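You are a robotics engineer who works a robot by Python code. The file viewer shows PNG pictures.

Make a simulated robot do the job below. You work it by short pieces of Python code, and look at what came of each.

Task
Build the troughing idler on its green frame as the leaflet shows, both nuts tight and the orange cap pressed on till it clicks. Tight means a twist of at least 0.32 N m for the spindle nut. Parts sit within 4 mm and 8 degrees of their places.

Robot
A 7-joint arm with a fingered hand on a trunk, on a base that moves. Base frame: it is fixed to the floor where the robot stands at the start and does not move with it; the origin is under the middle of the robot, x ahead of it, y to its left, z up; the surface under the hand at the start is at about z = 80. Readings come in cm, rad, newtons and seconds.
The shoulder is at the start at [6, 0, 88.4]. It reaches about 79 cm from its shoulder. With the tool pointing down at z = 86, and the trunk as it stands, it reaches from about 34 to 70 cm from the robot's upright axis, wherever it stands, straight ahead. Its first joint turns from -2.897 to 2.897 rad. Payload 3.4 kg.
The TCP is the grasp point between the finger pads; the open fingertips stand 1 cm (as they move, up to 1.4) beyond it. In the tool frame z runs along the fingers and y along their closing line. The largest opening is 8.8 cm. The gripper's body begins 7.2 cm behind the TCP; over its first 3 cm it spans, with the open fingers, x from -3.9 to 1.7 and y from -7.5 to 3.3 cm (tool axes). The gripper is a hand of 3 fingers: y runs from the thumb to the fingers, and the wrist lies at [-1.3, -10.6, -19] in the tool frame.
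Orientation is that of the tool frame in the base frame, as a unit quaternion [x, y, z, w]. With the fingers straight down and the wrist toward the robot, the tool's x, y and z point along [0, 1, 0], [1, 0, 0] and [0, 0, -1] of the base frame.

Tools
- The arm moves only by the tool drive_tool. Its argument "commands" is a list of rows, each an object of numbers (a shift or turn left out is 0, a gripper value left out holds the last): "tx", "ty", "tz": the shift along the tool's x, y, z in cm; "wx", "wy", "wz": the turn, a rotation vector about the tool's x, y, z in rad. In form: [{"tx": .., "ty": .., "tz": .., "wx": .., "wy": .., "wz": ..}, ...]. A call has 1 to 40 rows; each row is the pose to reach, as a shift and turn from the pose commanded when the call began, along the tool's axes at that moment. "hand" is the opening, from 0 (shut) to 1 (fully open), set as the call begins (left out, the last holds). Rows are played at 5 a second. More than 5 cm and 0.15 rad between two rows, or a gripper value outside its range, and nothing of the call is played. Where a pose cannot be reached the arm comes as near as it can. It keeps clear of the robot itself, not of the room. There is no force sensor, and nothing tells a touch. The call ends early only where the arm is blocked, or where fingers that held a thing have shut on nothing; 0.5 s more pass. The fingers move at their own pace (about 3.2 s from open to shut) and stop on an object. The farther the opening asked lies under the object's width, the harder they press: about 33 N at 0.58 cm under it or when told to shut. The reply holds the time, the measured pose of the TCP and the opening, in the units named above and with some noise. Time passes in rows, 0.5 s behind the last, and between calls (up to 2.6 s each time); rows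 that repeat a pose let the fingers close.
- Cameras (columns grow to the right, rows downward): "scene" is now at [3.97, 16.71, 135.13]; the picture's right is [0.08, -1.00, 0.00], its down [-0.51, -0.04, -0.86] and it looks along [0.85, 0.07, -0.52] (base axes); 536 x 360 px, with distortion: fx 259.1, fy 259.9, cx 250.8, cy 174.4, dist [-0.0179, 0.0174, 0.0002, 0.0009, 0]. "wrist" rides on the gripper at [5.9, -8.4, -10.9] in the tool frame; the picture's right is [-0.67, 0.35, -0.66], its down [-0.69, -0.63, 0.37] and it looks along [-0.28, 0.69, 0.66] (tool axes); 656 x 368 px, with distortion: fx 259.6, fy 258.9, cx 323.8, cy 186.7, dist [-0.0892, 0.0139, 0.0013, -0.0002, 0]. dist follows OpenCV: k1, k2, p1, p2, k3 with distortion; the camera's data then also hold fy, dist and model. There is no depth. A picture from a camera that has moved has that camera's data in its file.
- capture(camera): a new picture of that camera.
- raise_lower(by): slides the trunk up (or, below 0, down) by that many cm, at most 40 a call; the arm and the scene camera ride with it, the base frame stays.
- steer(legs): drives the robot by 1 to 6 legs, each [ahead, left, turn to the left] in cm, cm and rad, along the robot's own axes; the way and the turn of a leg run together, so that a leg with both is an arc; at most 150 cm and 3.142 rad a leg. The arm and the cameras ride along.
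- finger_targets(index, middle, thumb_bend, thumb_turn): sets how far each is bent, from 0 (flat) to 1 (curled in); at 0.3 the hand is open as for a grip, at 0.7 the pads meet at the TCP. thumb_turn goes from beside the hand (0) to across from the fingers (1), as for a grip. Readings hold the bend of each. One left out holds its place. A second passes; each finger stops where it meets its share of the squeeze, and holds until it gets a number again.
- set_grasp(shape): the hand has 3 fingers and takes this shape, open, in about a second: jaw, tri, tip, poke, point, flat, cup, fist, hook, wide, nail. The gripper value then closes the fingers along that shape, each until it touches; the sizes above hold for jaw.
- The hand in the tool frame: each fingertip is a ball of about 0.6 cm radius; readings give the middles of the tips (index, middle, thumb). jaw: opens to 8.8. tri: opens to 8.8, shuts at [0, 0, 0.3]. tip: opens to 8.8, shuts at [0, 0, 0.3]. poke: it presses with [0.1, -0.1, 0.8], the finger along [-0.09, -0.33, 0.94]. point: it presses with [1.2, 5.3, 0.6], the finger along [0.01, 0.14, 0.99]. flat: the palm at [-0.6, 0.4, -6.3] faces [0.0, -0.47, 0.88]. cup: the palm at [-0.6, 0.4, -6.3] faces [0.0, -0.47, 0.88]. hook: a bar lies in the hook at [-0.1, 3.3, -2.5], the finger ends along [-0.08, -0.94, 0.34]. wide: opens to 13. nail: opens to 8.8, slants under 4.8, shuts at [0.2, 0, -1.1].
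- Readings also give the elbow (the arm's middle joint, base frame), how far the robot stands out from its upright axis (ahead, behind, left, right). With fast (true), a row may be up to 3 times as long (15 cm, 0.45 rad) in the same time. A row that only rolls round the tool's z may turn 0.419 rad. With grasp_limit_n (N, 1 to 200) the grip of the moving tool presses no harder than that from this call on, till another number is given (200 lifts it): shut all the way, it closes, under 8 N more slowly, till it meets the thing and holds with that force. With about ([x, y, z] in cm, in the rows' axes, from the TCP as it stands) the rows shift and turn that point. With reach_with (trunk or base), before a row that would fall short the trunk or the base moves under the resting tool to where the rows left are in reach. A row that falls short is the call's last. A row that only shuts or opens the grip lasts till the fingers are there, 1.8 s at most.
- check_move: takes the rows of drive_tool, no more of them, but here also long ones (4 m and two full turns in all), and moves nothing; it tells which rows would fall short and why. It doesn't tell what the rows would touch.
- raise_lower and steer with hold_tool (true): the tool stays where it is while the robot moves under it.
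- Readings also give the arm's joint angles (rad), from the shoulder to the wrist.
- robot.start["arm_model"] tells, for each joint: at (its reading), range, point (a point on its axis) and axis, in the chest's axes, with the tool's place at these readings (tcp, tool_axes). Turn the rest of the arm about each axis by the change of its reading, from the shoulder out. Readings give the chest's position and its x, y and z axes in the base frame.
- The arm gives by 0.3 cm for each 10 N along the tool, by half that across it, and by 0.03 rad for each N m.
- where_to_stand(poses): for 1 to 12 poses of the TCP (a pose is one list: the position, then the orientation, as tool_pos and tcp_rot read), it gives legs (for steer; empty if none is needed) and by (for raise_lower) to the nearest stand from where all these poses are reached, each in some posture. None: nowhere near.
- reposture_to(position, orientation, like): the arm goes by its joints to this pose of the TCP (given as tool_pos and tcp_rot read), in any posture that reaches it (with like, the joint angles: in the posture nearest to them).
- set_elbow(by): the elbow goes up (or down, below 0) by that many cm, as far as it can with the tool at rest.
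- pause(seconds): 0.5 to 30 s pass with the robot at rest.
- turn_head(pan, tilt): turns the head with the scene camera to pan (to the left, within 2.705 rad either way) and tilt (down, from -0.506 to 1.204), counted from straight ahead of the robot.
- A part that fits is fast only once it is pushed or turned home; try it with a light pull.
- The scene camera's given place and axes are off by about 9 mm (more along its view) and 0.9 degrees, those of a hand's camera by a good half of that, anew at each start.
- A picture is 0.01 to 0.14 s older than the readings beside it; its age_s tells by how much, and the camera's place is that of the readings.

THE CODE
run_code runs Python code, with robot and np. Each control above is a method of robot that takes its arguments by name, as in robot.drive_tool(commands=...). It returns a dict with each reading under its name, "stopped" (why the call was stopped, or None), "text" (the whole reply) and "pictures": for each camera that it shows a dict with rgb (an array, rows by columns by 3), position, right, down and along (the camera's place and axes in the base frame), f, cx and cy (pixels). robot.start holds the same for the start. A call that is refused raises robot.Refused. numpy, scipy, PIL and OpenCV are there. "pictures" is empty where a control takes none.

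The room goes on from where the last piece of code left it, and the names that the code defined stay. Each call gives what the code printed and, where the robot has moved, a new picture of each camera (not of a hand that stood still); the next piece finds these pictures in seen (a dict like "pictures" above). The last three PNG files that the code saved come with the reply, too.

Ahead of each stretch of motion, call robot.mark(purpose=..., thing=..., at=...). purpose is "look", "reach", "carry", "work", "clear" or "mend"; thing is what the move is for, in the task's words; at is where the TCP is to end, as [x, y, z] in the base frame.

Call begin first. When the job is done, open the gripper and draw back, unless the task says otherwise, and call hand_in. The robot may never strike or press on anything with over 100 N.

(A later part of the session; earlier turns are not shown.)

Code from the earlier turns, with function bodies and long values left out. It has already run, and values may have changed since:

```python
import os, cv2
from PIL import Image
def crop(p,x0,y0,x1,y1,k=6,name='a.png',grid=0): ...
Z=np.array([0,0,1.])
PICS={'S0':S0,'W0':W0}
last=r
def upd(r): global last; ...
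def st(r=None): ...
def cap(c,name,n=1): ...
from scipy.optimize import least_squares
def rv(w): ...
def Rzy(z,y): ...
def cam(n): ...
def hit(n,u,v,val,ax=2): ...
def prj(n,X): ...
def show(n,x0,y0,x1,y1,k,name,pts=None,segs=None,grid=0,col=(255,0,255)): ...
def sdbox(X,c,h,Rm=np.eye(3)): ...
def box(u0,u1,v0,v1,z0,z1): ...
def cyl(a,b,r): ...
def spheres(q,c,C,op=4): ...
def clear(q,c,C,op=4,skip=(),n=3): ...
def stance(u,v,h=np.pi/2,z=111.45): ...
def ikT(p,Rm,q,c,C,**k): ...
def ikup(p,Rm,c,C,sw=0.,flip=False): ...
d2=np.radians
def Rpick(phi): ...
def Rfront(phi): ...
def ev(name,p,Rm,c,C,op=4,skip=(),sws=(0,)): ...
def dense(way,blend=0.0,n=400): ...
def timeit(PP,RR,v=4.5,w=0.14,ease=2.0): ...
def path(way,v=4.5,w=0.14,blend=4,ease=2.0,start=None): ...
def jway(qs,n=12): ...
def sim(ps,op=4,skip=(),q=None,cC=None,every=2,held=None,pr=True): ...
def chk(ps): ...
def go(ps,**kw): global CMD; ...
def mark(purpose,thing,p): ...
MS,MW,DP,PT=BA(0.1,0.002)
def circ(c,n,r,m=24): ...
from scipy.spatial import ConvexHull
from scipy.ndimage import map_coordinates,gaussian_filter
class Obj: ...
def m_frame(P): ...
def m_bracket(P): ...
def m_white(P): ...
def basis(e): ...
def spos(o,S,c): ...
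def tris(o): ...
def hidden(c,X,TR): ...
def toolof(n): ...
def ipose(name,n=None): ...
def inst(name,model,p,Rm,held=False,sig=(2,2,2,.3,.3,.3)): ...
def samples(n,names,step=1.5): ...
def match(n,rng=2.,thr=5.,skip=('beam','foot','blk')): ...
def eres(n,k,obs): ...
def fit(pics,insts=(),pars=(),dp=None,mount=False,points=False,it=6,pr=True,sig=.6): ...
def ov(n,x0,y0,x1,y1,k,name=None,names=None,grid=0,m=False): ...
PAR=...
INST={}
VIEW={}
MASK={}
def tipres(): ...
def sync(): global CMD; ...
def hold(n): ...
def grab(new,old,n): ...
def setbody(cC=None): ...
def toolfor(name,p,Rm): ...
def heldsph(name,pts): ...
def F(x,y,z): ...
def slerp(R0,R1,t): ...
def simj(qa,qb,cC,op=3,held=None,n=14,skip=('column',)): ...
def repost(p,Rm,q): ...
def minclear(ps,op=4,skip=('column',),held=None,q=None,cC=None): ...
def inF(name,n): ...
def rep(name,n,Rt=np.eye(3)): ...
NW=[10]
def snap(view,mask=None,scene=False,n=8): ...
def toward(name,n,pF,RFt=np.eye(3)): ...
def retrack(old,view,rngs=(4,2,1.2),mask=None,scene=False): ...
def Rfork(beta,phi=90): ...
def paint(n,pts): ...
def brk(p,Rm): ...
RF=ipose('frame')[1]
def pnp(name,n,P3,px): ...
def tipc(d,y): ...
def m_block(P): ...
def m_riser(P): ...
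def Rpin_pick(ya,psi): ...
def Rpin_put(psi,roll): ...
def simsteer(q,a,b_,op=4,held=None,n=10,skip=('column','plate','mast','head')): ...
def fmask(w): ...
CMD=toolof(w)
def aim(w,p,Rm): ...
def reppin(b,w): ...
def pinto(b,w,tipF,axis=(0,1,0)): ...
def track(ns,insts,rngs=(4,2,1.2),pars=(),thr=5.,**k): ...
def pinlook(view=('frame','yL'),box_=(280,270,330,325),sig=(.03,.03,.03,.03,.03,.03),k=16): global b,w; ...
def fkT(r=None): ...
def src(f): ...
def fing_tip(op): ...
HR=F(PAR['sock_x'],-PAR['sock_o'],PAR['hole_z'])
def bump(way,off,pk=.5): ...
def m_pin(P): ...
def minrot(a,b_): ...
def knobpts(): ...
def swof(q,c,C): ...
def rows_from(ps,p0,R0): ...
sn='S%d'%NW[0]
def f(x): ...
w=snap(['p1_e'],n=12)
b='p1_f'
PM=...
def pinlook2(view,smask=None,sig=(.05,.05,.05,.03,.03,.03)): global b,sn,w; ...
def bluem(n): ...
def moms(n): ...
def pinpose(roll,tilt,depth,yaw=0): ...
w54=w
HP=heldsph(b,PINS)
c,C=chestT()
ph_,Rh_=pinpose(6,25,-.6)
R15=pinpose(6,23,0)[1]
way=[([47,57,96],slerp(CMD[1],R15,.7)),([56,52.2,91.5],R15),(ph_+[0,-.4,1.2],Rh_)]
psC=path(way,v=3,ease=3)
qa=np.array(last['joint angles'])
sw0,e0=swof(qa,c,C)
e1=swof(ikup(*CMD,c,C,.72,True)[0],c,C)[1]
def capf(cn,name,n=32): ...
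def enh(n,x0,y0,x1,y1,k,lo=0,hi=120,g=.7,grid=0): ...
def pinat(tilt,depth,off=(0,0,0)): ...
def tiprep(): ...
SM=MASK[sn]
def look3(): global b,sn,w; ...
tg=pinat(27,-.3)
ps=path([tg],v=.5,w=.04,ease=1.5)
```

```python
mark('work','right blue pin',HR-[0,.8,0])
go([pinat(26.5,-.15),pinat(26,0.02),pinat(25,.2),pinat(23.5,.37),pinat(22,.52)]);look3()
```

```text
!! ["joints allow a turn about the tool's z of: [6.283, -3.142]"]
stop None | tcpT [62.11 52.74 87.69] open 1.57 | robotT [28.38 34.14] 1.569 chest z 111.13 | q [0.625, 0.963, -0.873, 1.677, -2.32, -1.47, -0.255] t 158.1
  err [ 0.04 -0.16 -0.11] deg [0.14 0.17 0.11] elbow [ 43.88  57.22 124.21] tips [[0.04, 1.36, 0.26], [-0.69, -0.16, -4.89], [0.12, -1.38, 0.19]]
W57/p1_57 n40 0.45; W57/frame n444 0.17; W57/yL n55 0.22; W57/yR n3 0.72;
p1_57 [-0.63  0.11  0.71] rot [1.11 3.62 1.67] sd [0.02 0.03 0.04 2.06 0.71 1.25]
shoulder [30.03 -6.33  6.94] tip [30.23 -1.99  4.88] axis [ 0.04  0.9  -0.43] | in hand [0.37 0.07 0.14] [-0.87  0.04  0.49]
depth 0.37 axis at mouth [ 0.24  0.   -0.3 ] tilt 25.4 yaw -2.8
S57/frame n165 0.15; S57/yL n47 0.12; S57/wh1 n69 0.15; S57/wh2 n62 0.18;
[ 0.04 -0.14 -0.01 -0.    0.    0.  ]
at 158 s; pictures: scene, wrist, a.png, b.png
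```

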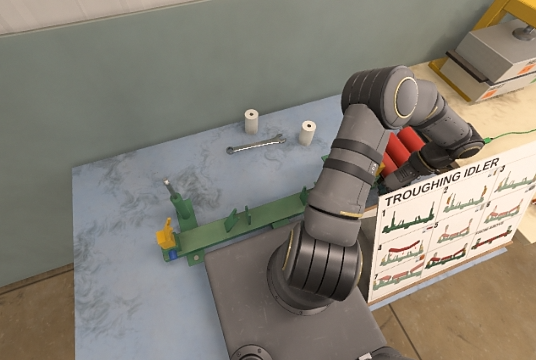

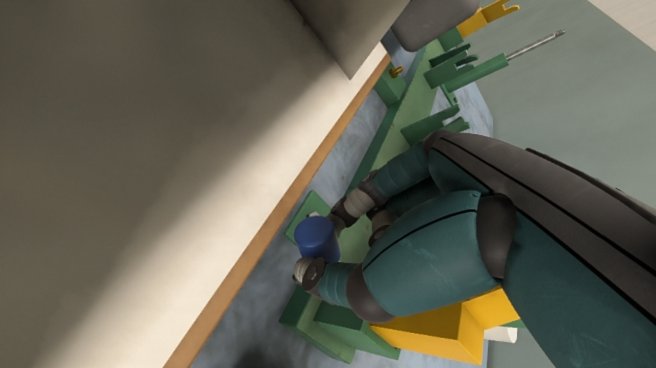

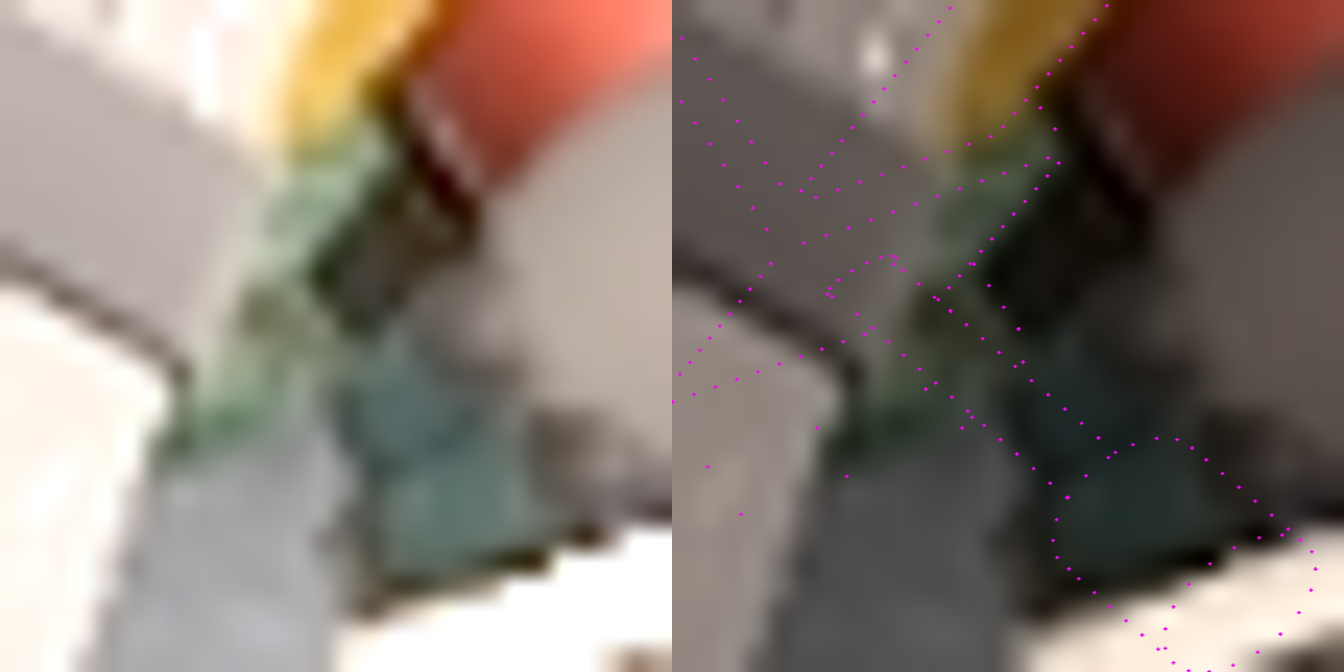

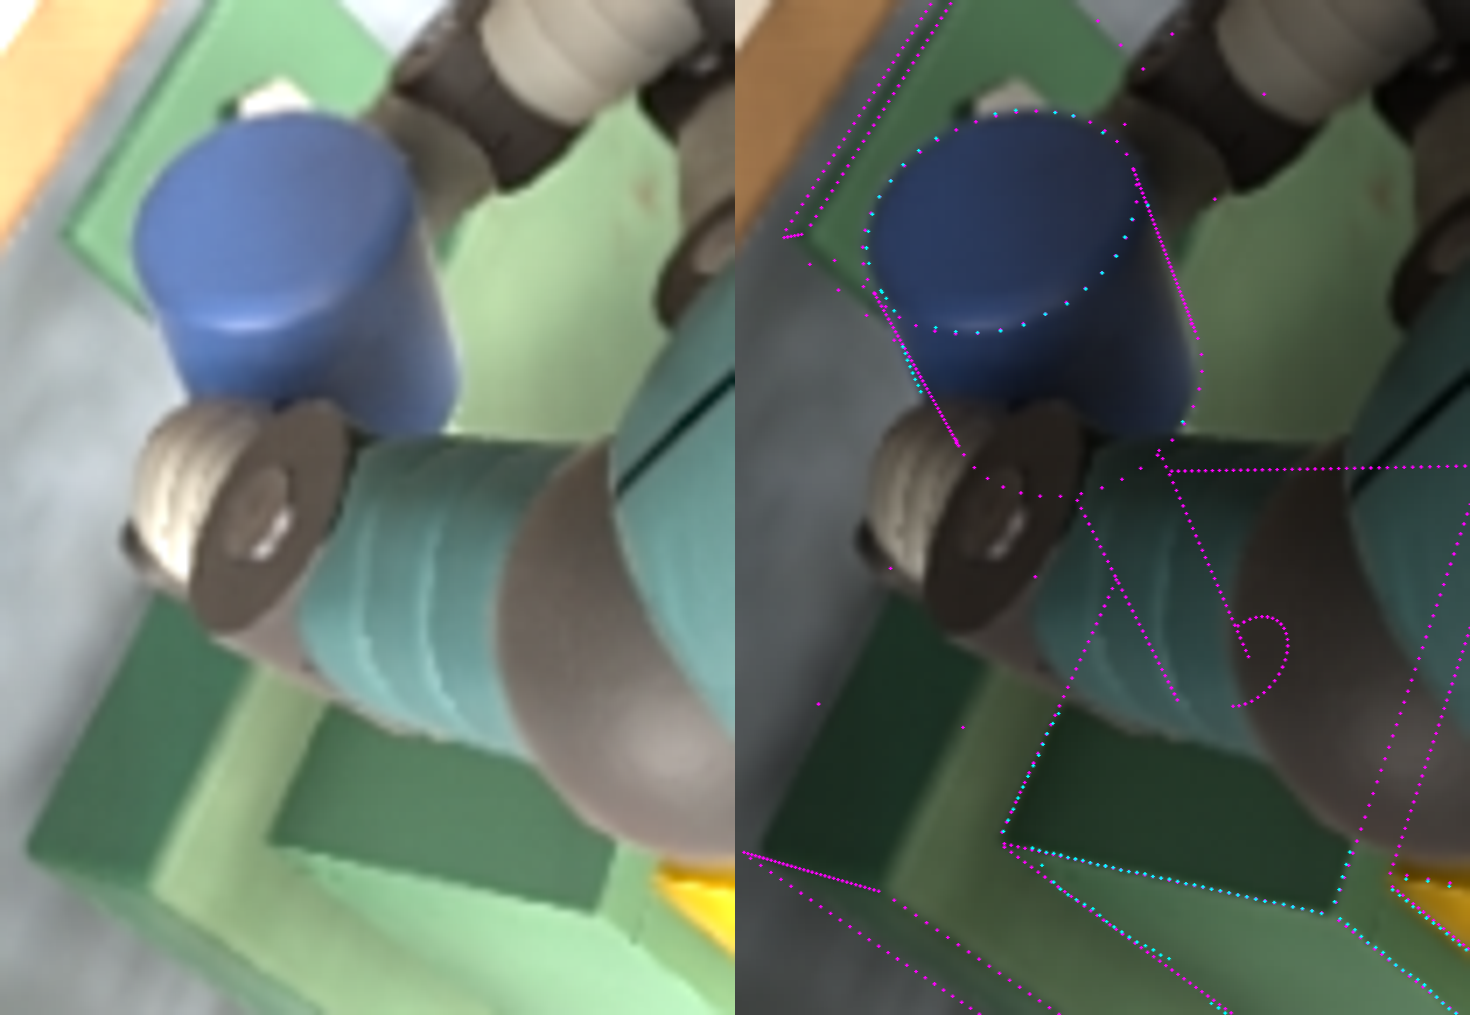

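```python
from matplotlib.path import Path as MPath
```

```text
Traceback (most recent call last):
  File "code132", line 1, in <module>
    from matplotlib.path import Path as MPath
ModuleNotFoundError: No module named 'matplotlib'
at 158 s; pictures: none, as the robot has not moved
```

```python
def knob_cloud(fil=.14,r=1.0,L=2.0):
    a=np.linspace(0,2*np.pi,120,endpoint=False);out=[]
    for t in np.linspace(0,np.pi/2,6):
        rr=r-fil+fil*np.cos(t)
        for z_ in (-L+fil-fil*np.sin(t),-fil+fil*np.sin(t)): out.append(np.c_[rr*np.cos(a),rr*np.sin(a),z_+0*a])
    return np.vstack(out)
KC=knob_cloud()
def sdpoly(H,P):
    H=H[ConvexHull(H).vertices];e=np.roll(H,-1,0)-H;n=np.c_[e[:,1],-e[:,0]];n/=np.linalg.norm(n,axis=1)[:,None];return ((P[:,None]-H[None])*n[None]).sum(-1).max(1)
def edgepts(n,P,N,rng,thr=2.):
    im=PICS[n].get('fl',PICS[n]['rgb']).astype(float);ts=np.arange(-rng-1,rng+1.01,.1);out=[]
    for p,nn in zip(P,N):
        X=p+ts[:,None]*nn;v_=np.stack([map_coordinates(im[...,c_],[X[:,1],X[:,0]],order=1) for c_ in range(3)],1);g=np.linalg.norm(v_[16:]-v_[:-16],axis=1);i=g.argmax()
        if g[i]>thr*4 and 0<i<len(g)-1:
            m=(g>.7*g[i])&(np.abs(np.arange(len(g))-i)<12);out.append(p+nn*(ts[8:-8][m]@g[m]/g[m].sum()))
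    return np.array(out)
def knobfit(name,n,inner=True,its=(3,2,1.5)):
    I=INST[name];pm=np.array(PM[0],np.float32)
    for rng in its:
        p,Rm=ipose(name,n);H=prj(n,p+KC@Rm.T);H=H[ConvexHull(H).vertices];Hc=np.r_[H,H[:1]];sl=np.r_[0,np.cumsum(np.linalg.norm(np.diff(Hc,axis=0),axis=1))];ss=np.arange(0,sl[-1],1.5)
        P=np.c_[np.interp(ss,sl,Hc[:,0]),np.interp(ss,sl,Hc[:,1])];t=np.roll(P,-1,0)-np.roll(P,1,0);N=np.c_[t[:,1],-t[:,0]];N/=np.linalg.norm(N,axis=1)[:,None]
        ok=np.array([cv2.pointPolygonTest(pm,(float(a),float(b_)),True)<-2.5 for a,b_ in P]);E=edgepts(n,P[ok],N[ok],rng)
        a=np.linspace(0,2*np.pi,90,endpoint=False);RC=np.c_[.97*np.cos(a),.97*np.sin(a),-1.95+0*a];Q=prj(n,p+RC@Rm.T);t=np.roll(Q,-1,0)-np.roll(Q,1,0);N2=np.c_[t[:,1],-t[:,0]];N2/=np.linalg.norm(N2,axis=1)[:,None];ok=sdpoly(H,Q)<-4
        E2=edgepts(n,Q[ok],N2[ok],rng,1.)
        def f(x):
            I['x'][:]=x;p,Rm=ipose(name,n);r1=sdpoly(prj(n,p+KC@Rm.T),E);r2=sdpoly(prj(n,p+RC@Rm.T),E2)*(.5 if inner else .0)
            return np.r_[r1,r2,x*[.5,.5,.5,1,1,1]]
        o=least_squares(f,I['x'].copy(),loss='soft_l1',f_scale=.25,diff_step=None);res=f(o.x)
    return E,E2,np.median(np.abs(res[:len(E)]))
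ims=[]
for nm_,n in (('p1_53','W53'),('p1_54','W54'),('p1_55','W55'),('p1_56','W56'),('p1_57','W57')):
    b,w=nm_,n
    E,E2,e=knobfit(nm_,n,False);print(n,'sil only %.2f'%e,end=' ');reppin(b,w)
    E,E2,e=knobfit(nm_,n);print('   both %.2f'%e,end=' ');reppin(b,w);tiprep()
    if n>='W56':
        im=enh(n,285,205,350,275,11,0,130,.8);p,Rm=ipose(b,w);H=prj(n,p+KC@Rm.T);H=H[ConvexHull(H).vertices];g=lambda X:((X-[285,205]+.5)*11).astype(np.int32)
        cv2.polylines(im,[g(H)],True,(255,0,255),1)
        for a in np.r_[E,E2]: cv2.circle(im,tuple(g(a).tolist()),2,(255,255,0),-1)
        ims.append(im)
Image.fromarray(np.hstack(ims)).save('a.png')
```

```text
W53 sil only 0.15 shoulder [-23.46 -18.81  17.51] tip [-26.15 -14.82  17.27] axis [-0.56  0.83 -0.05] | in hand [0.38 0.07 0.15] [-0.91 -0.01  0.42]
   both 0.13 shoulder [-23.44 -18.84  17.51] tip [-26.23 -14.94  17.07] axis [-0.58  0.81 -0.09] | in hand [0.4  0.03 0.1 ] [-0.89  0.02  0.46]
depth -15.53 axis at mouth [-65.38   0.    10.41] tilt 5.2 yaw 35.5
W54 sil only 0.15 shoulder [-1.13 18.92 17.5 ] tip [-3.82 22.9  17.26] axis [-0.56  0.83 -0.05] | in hand [0.37 0.09 0.18] [-0.91 -0.01  0.42]
   both 0.11 shoulder [-1.1 18.9 17.5] tip [-3.87 22.81 17.08] axis [-0.58  0.81 -0.09] | in hand [0.39 0.05 0.13] [-0.89  0.02  0.45]
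depth 30.90 axis at mouth [-16.24   0.    14.54] tilt 5.0 yaw 35.3
W55 sil only 0.22 shoulder [29.9  -7.89  8.73] tip [29.8  -3.43  6.92] axis [-0.02  0.93 -0.38] | in hand [0.37 0.04 0.17] [-0.92  0.03  0.4 ]
   both 0.23 shoulder [29.84 -7.92  8.7 ] tip [29.46 -3.58  6.65] axis [-0.08  0.9  -0.43] | in hand [0.38 0.02 0.14] [-0.89  0.1   0.44]
depth -1.40 axis at mouth [-0.67  0.    0.72] tilt 25.2 yaw 5.1
W56 sil only 0.14 shoulder [30.09 -7.01  7.8 ] tip [29.81 -2.8   5.49] axis [-0.06  0.88 -0.48] | in hand [ 0.46 -0.14 -0.03] [-0.88  0.11  0.46]
   both 0.14 shoulder [30.08 -6.97  7.78] tip [29.92 -2.68  5.61] axis [-0.03  0.89 -0.45] | in hand [ 0.44 -0.1   0.03] [-0.9   0.08  0.44]
depth -0.40 axis at mouth [-0.1   0.    0.09] tilt 26.7 yaw 2.1
W57 sil only 0.17 shoulder [30.08 -6.35  6.82] tip [30.84 -2.09  4.72] axis [ 0.16  0.89 -0.44] | in hand [0.37 0.16 0.23] [-0.85 -0.08  0.52]
   both 0.15 shoulder [29.99 -6.38  6.78] tip [30.28 -2.22  4.39] axis [ 0.06  0.86 -0.5 ] | in hand [0.38 0.13 0.21] [-0.83  0.03  0.56]
depth 0.11 axis at mouth [ 0.3   0.   -0.92] tilt 29.9 yaw -4.0
at 158 s; pictures: a.png
```

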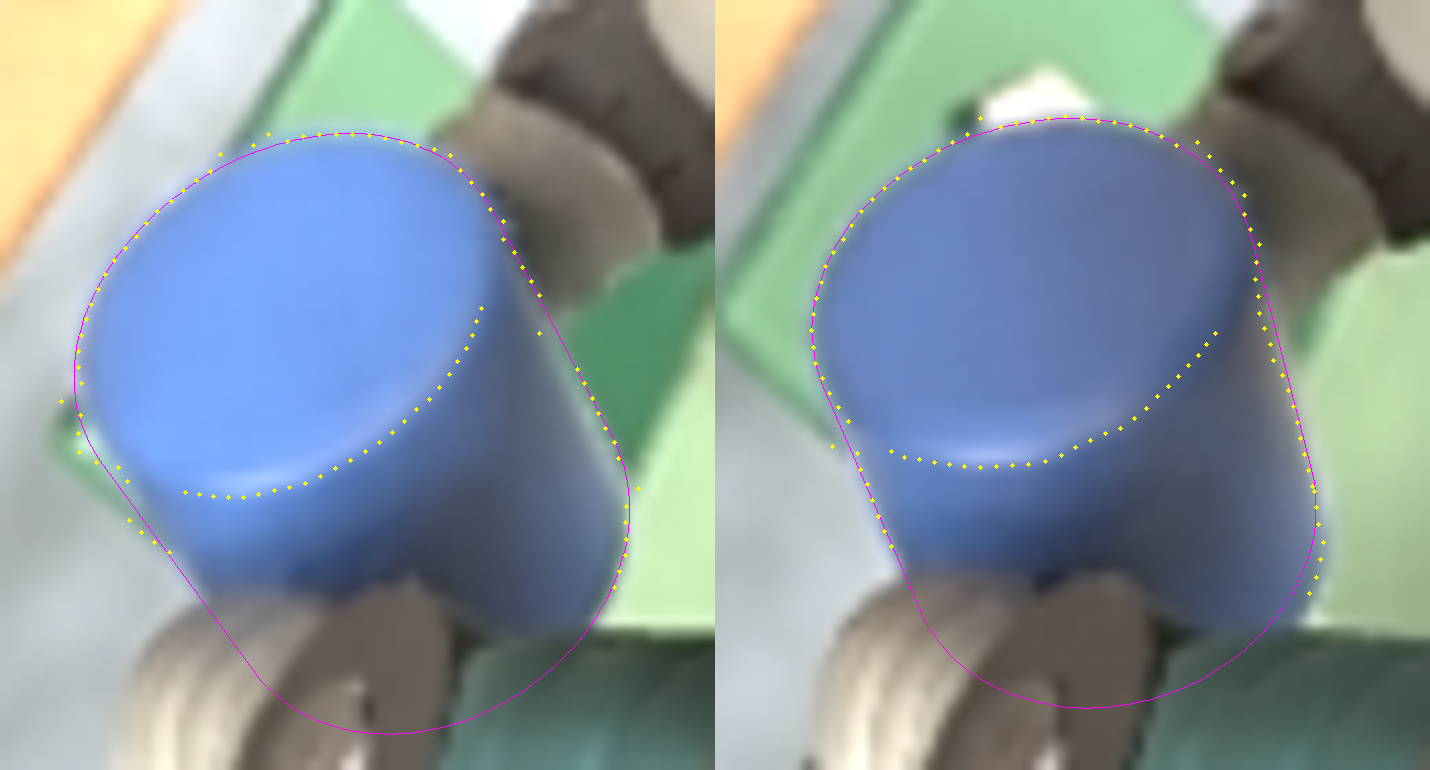

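```python
Image.fromarray(np.hstack([enh('W56',320,285,365,325,16,0,90,.8,5),enh('W57',320,285,365,325,16,0,90,.8,5)])).save('a.png')
ims=[]
for n in ('W55','W57'):
    segs=[[[50,50.54,z_],[72,50.54,z_]] for z_ in (87.15,85.7)]
    segs=[np.linspace(a,b_,30) for a,b_ in segs]
    ims.append(show(n,160,130,340,368,4,None,segs=segs))
Image.fromarray(np.hstack(ims)).save('b.png')
for n in ('W55','W56','W57'):
    X=np.linspace([55,50.54,87.15],[66,50.54,87.15],8);P=prj(n,X);t=P[-1]-P[0];N=np.tile(np.array([t[1],-t[0]])/np.linalg.norm(t),(8,1));E=edgepts(n,P,N,4);print(n,[hit(n,*e_,87.15)[1].round(2) for e_ in E])
```

```text
W55 [np.float64(50.38), np.float64(50.38), np.float64(50.37), np.float64(50.67), np.float64(50.35)]
W56 [np.float64(50.4), np.float64(50.41), np.float64(50.41), np.float64(50.4)]
W57 [np.float64(50.34), np.float64(50.39), np.float64(50.39), np.float64(50.38), np.float64(50.34)]
at 158 s; pictures: a.png, b.png
```

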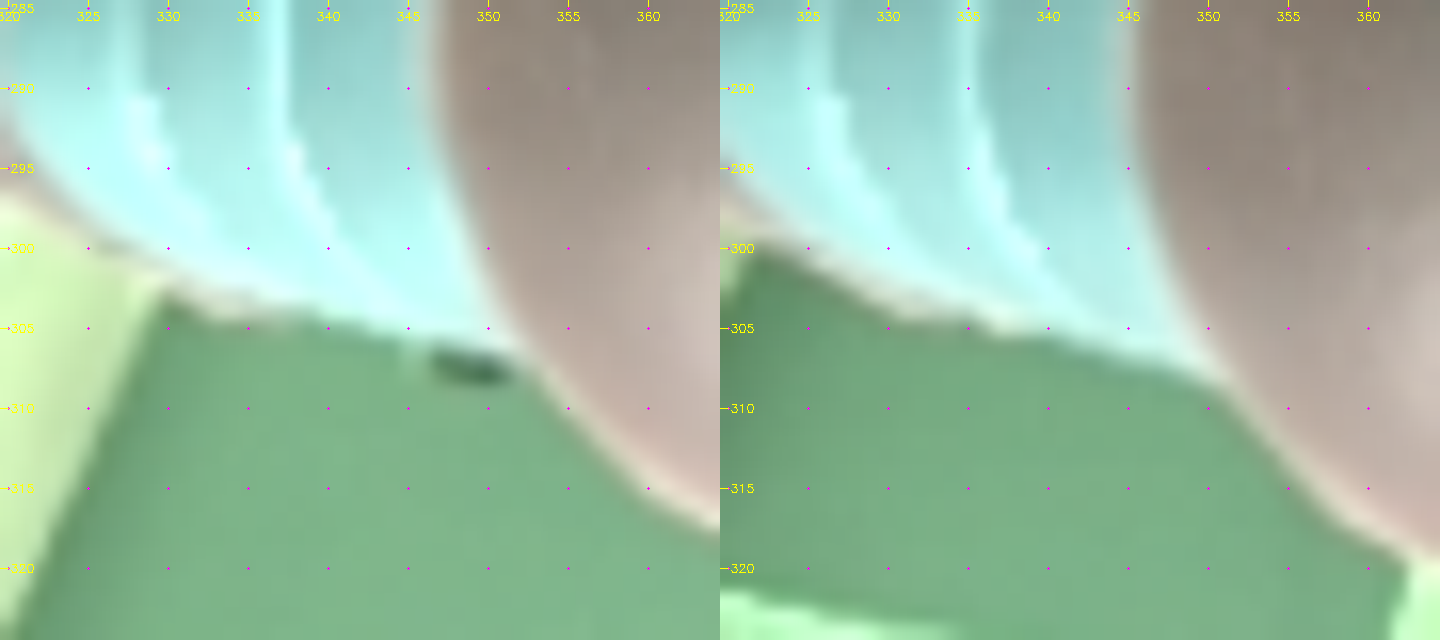

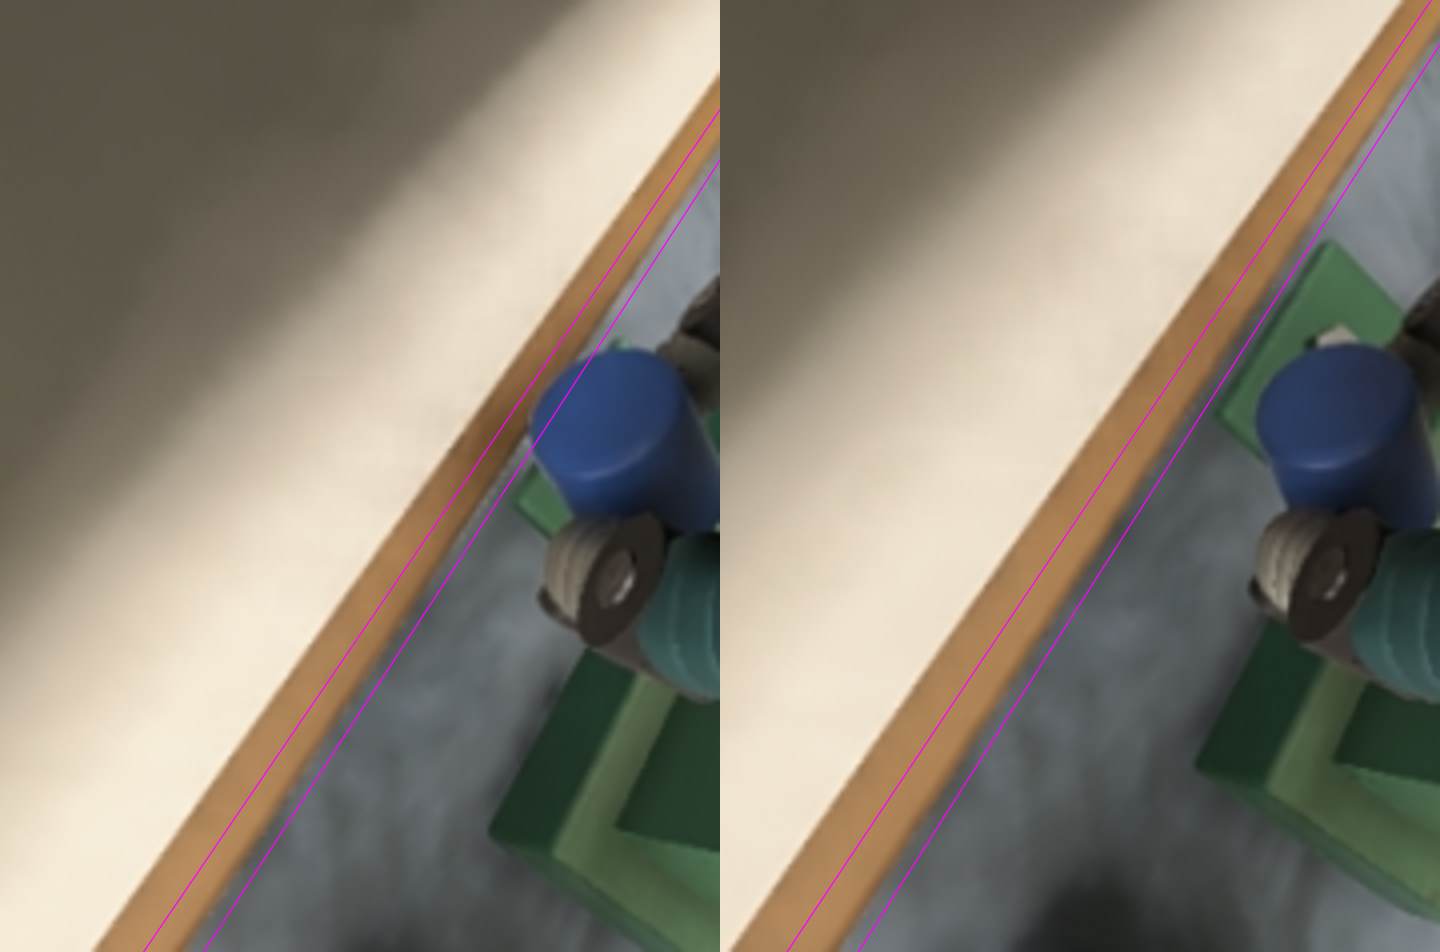

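```python
p,Rm=ipose(b,w);kc=p-Rm[:,2]*1.0;pt,Rt=toolof(w)
for px in ((337.5,302),(337,300)):
  for dv in (-.1,0):
    t=hit(w,*px,HR[1]+dv,1);d=t-kc;Ln=np.linalg.norm(d);d/=Ln;print(t-HR,'L',round(Ln-1,2),'tilt %.1f yaw %.1f'%(-np.degrees(np.arcsin(d[2])),np.degrees(np.arctan2(-d[0],d[1]))),Rt.T@d)
print(kc-HR,pt-HR,CMD[0]-HR)
d=PICS['W57']['fl']-PICS['W56']['fl']
Image.fromarray(np.hstack([enh('W57',325,295,350,312,28,20,80,1,5),crop(np.clip(128+d*8,0,255).astype(np.uint8),325,295,350,312,28,None,5)])).save('a.png')
Image.fromarray(np.hstack([enh(n,280,262,330,325,10,0,140,.8,10) for n in ('W37','W39','W40')])).save('b.png')
```

```text
[ 0.66 -0.1  -0.5 ] L 4.75 tilt 26.6 yaw -8.1 [-0.85 -0.05  0.52]
[ 0.62  0.   -0.61] L 4.88 tilt 27.1 yaw -7.5 [-0.85 -0.03  0.53]
[ 0.53 -0.1  -0.61] L 4.79 tilt 27.7 yaw -6.7 [-0.84 -0.02  0.54]
[ 0.49  0.   -0.73] L 4.92 tilt 28.2 yaw -6.1 [-0.84 -0.01  0.54]
[-0.07 -5.19  2.07] [ 0.04 -4.96  2.4 ] [ 0.1  -4.76  2.57]
at 158 s; pictures: a.png, b.png
```

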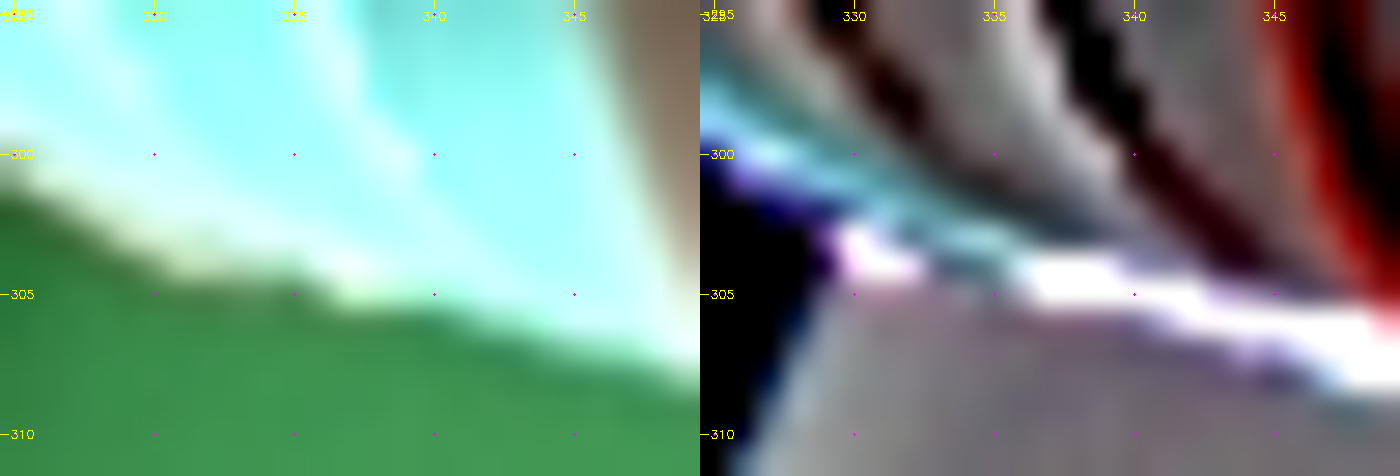

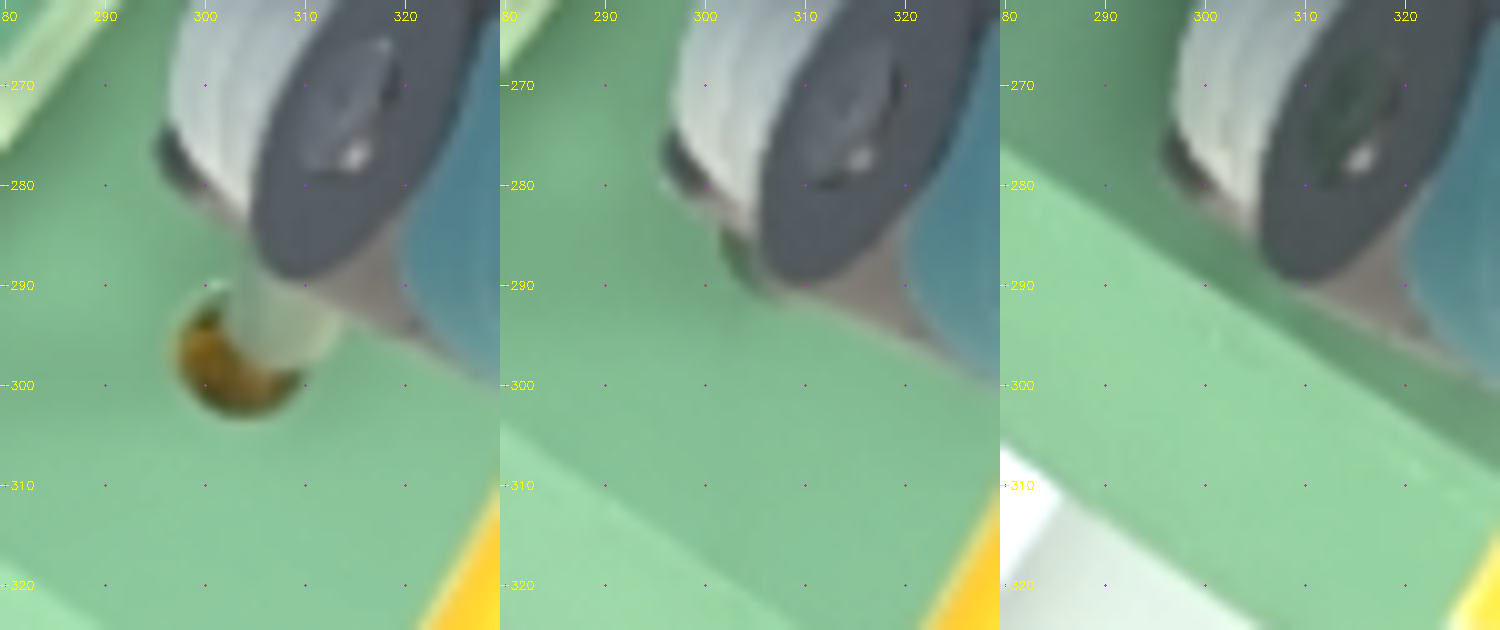

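```python
PAR['p_L2']=4.9;PAR['p_L']=4.62
t=HR+[.62,-.07,-.54];d=t-kc;d/=np.linalg.norm(d)
inst('p1_g','pin',Rt.T@(t-d*4.9-pt),Rt.T@Rzy(d,Z),True,sig=(.05,.05,.05,.04,.04,.04));b='p1_g';tiprep()
mark('mend','right blue pin',HR-[0,5.6,-2])
tg=pinat(18,-.3);print(tg[0])
ps=path([(CMD[0]+[-.1,-.35,.15],CMD[1]),tg],v=.35,w=.045,blend=.3,ease=1.2);print(len(ps),minclear(ps,1.4,held=knobpts()),minclear(ps,1.4,('riser','column')))
go(ps)
def look4():
    global b,w,sn
    old=b;b='p1_%d'%(NW[0]+1);inst(b,'pin',*ipose(old),True,sig=(.05,.05,.05,.04,.04,.04))
    w=snap(['frame','yL','yR'],PM+[[(288,235),(298,218),(318,212),(334,222),(346,252),(340,266),(300,262)]],n=4,scene=True);sn='S%d'%NW[0];capf('scene',sn,16);capf('wrist',w,16);track([w],[],(3,2,1.2),thr=2.)
    E,E2,e=knobfit(b,w,False,(4,3,2,1.5));reppin(b,w);tiprep()
    E,E2,e=knobfit(b,w);reppin(b,w);tiprep();VIEW[w]+=[b]
    MASK[sn]=SM;VIEW[sn]=['frame','yL','wh1','wh2'];track([sn],[],(2,1.2));VIEW[sn]+=[b,'yR'];p,Rm=ipose(b,w);print(DP[w],'hole px',prj(w,HR),'tip px',prj(w,p+Rm[:,2]*PAR['p_L2']),'knob c',p-Rm[:,2]-HR)
    Image.fromarray(np.hstack([enh(sn,364,170,392,198,20,hi=140),ov(sn,364,170,392,198,20),enh(w,325,285,365,325,14,0,90,.8,5)])).save('a.png')
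    im=enh(w,280,205,370,325,8,0,130,.8);H=prj(w,p+KC@Rm.T);H=H[ConvexHull(H).vertices];g=lambda X:((X-[280,205]+.5)*8).astype(np.int32);im2=ov(w,280,205,370,325,8)
    for a in np.r_[E,E2]: cv2.circle(im2,tuple(g(a).tolist()),2,(255,255,0),-1)
    Image.fromarray(np.hstack([im,im2])).save('b.png')
look4()
```

```text
depth -0.08 axis at mouth [ 0.63  0.   -0.58] tilt 26.8 yaw -7.6
[62.11 52.24 87.66]
6 {'arm': (0.8, 'riser', 'fing', 5), 'held': (0.1, 'riser', 5), 'e': np.float64(0.01), 'dq': np.float64(0.04), 'q': array([ 0.73,  0.95, -0.83,  1.67, -2.32, -1.51, -0.47])} {'arm': (1.3, 'leaf', 'hand0', 5), 'held': (99,), 'e': np.float64(0.01), 'dq': np.float64(0.04), 'q': array([ 0.73,  0.95, -0.83,  1.67, -2.32, -1.51, -0.47])}
!! ["joints allow a turn about the tool's z of: [6.283, -2.793]"]
stop None | tcpT [62.14 52.04 87.52] open 1.47 | robotT [28.38 34.14] 1.569 chest z 111.13 | q [0.726, 0.955, -0.824, 1.667, -2.321, -1.51, -0.464] t 159.6
  err [ 0.03 -0.19 -0.14] deg [-0.09  0.08 -0.12] elbow [ 45.39  55.77 124.19] tips [[0.04, 1.36, 0.26], [-0.69, -0.16, -4.89], [-0.04, -1.52, 0.31]]
W58/frame n368 0.21; W58/yL n35 0.14; W58/yR n12 0.49;
shoulder [30.05 -6.9   7.06] tip [29.91 -2.42  5.96] axis [-0.03  0.97 -0.24] | in hand [0.38 0.01 0.15] [-0.89 -0.01  0.45]
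depth -0.09 axis at mouth [-0.09  0.    0.66] tilt 13.8 yaw 1.8
shoulder [29.97 -6.9   7.  ] tip [29.57 -2.48  5.71] axis [-0.09  0.96 -0.28] | in hand [0.37 0.02 0.17] [-0.87  0.05  0.49]
depth -0.17 axis at mouth [-0.46  0.    0.38] tilt 16.2 yaw 5.2
S58/frame n167 0.15; S58/yL n47 0.12; S58/wh1 n67 0.14; S58/wh2 n64 0.19;
[-0.03 -0.05 -0.08  0.   -0.   -0.  ] hole px [337.38 304.26] tip px [344.29 297.74] knob c [ 0.06 -5.8   2.07]
at 160 s; pictures: scene, wrist, a.png, b.png
```

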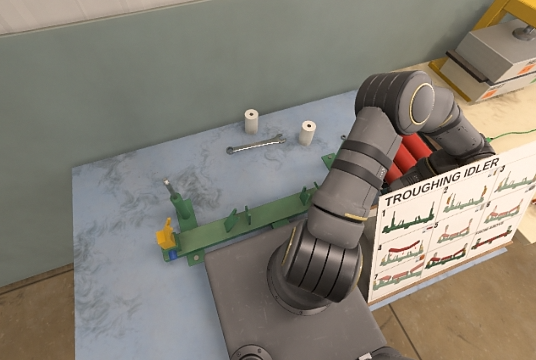

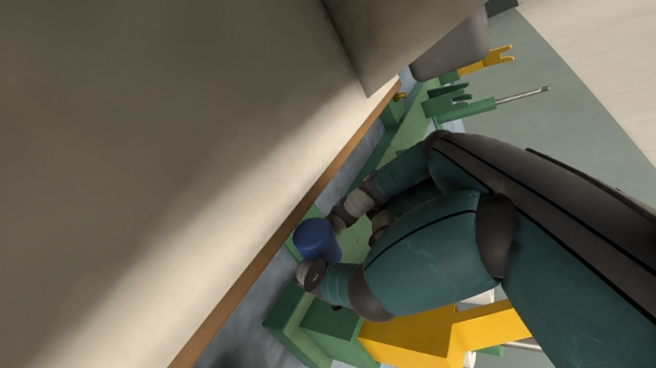

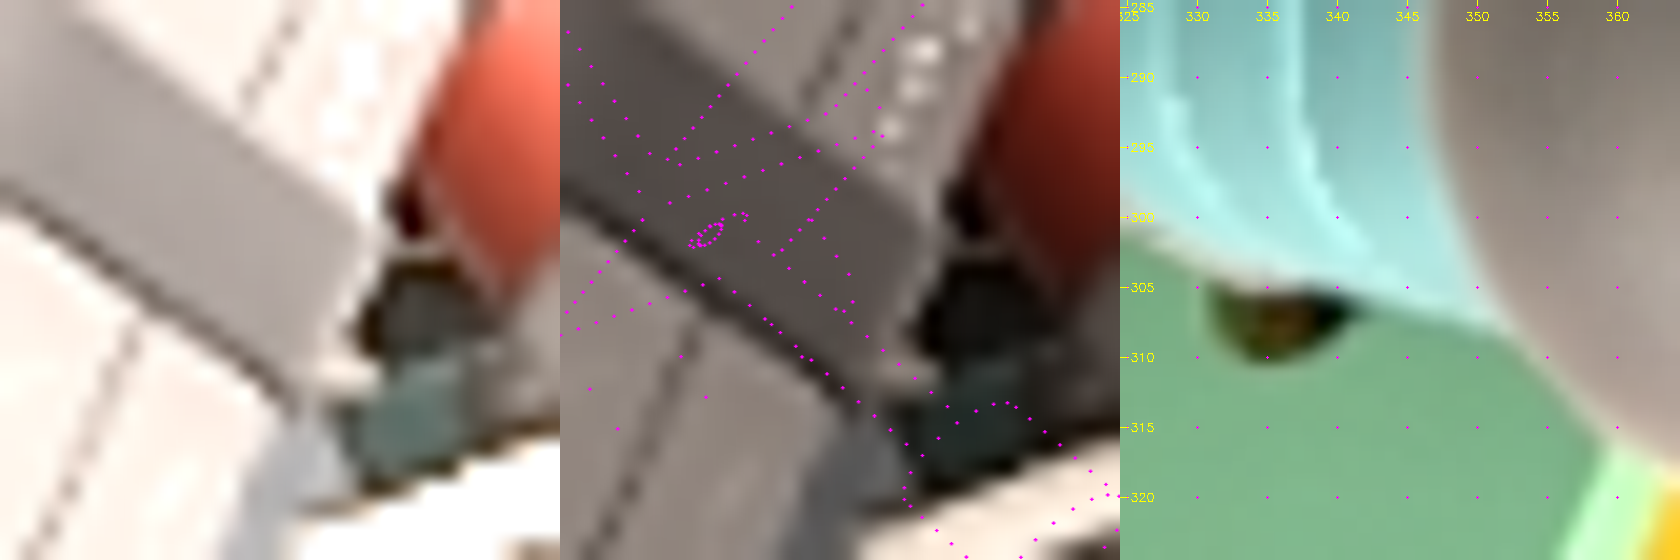

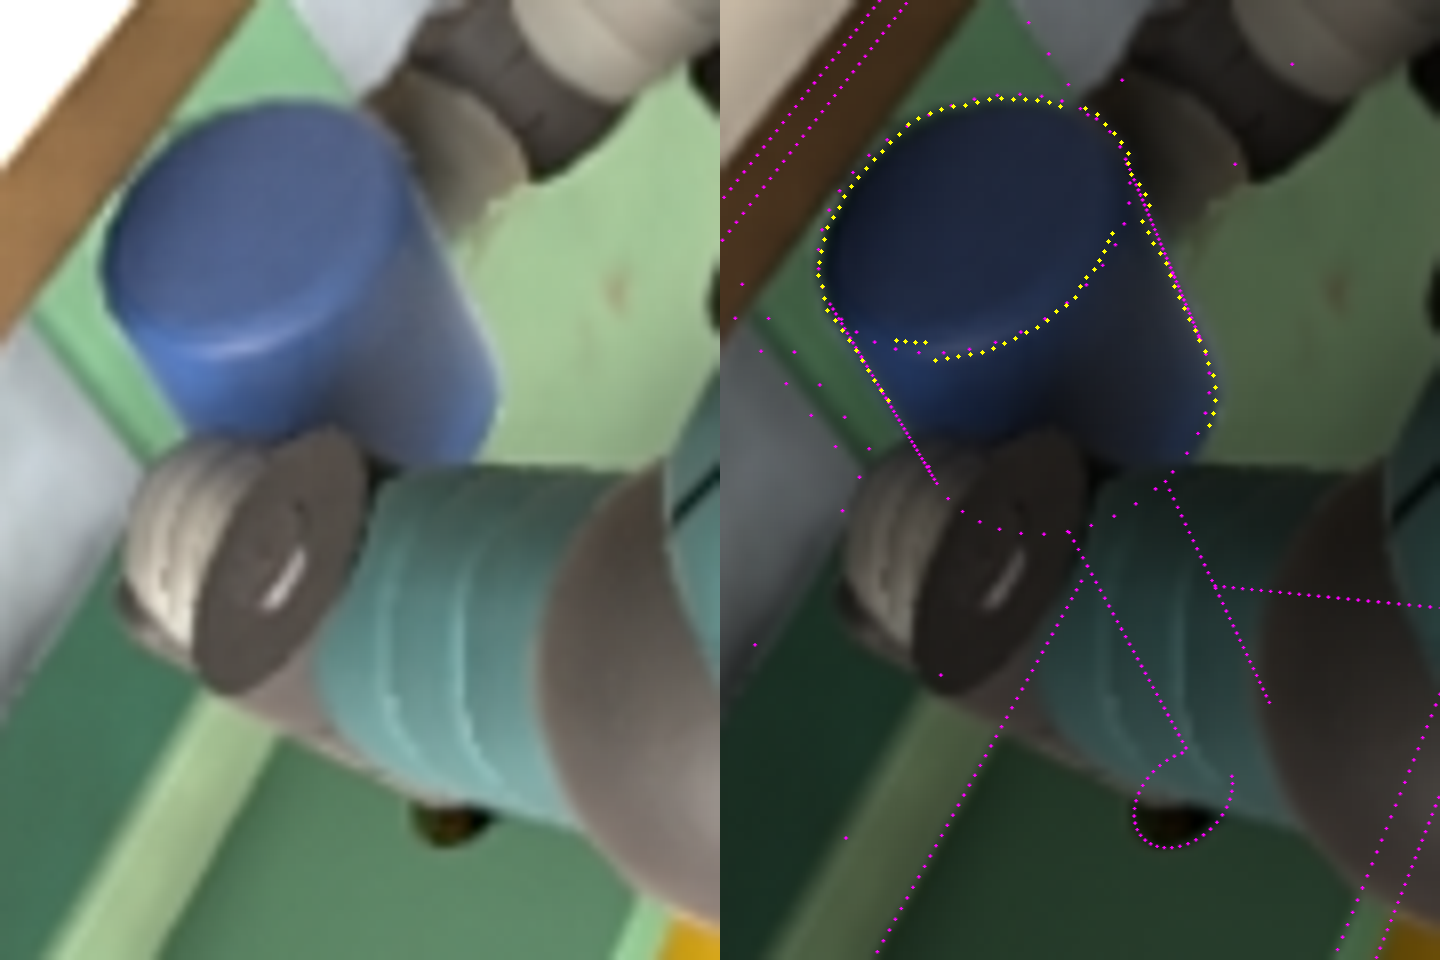

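```python
p0_=CMD[0].copy()
go([(p0_+np.array([.26,0,-.5])*t,CMD[1]) for t in (.4,.8,1)]);look4()
```

```text
!! ["joints allow a turn about the tool's z of: [6.283, -2.793]"]
stop None | tcpT [62.35 52.18 87.09] open 1.47 | robotT [28.38 34.14] 1.569 chest z 111.13 | q [0.738, 0.976, -0.815, 1.648, -2.313, -1.506, -0.464] t 160.7
  err [-0.02 -0.05 -0.07] deg [-0.24  0.02 -0.14] elbow [ 45.84  55.57 123.73] tips [[0.04, 1.36, 0.26], [-0.69, -0.16, -4.89], [-0.06, -1.44, 0.23]]
W59/frame n351 0.20; W59/yL n35 0.13; W59/yR n7 0.43;
shoulder [30.61 -7.02  6.73] tip [30.78 -2.48  5.89] axis [ 0.04  0.98 -0.18] | in hand [ 0.51 -0.19 -0.08] [-0.91 -0.08  0.41]
depth -0.15 axis at mouth [0.8  0.   0.61] tilt 10.5 yaw -2.2
shoulder [30.59 -7.02  6.73] tip [30.67 -2.49  5.82] axis [ 0.02  0.98 -0.2 ] | in hand [ 0.51 -0.2  -0.09] [-0.91 -0.06  0.42]
depth -0.17 axis at mouth [0.68 0.   0.52] tilt 11.3 yaw -1.0
S59/frame n164 0.13; S59/yL n52 0.16; S59/wh1 n68 0.16; S59/wh2 n64 0.17;
[-0.09 -0.01  0.1   0.   -0.   -0.  ] hole px [346.2  301.46] tip px [348.02 310.77] knob c [ 0.58 -5.95  1.71]
at 161 s; pictures: scene, wrist, a.png, b.png
```

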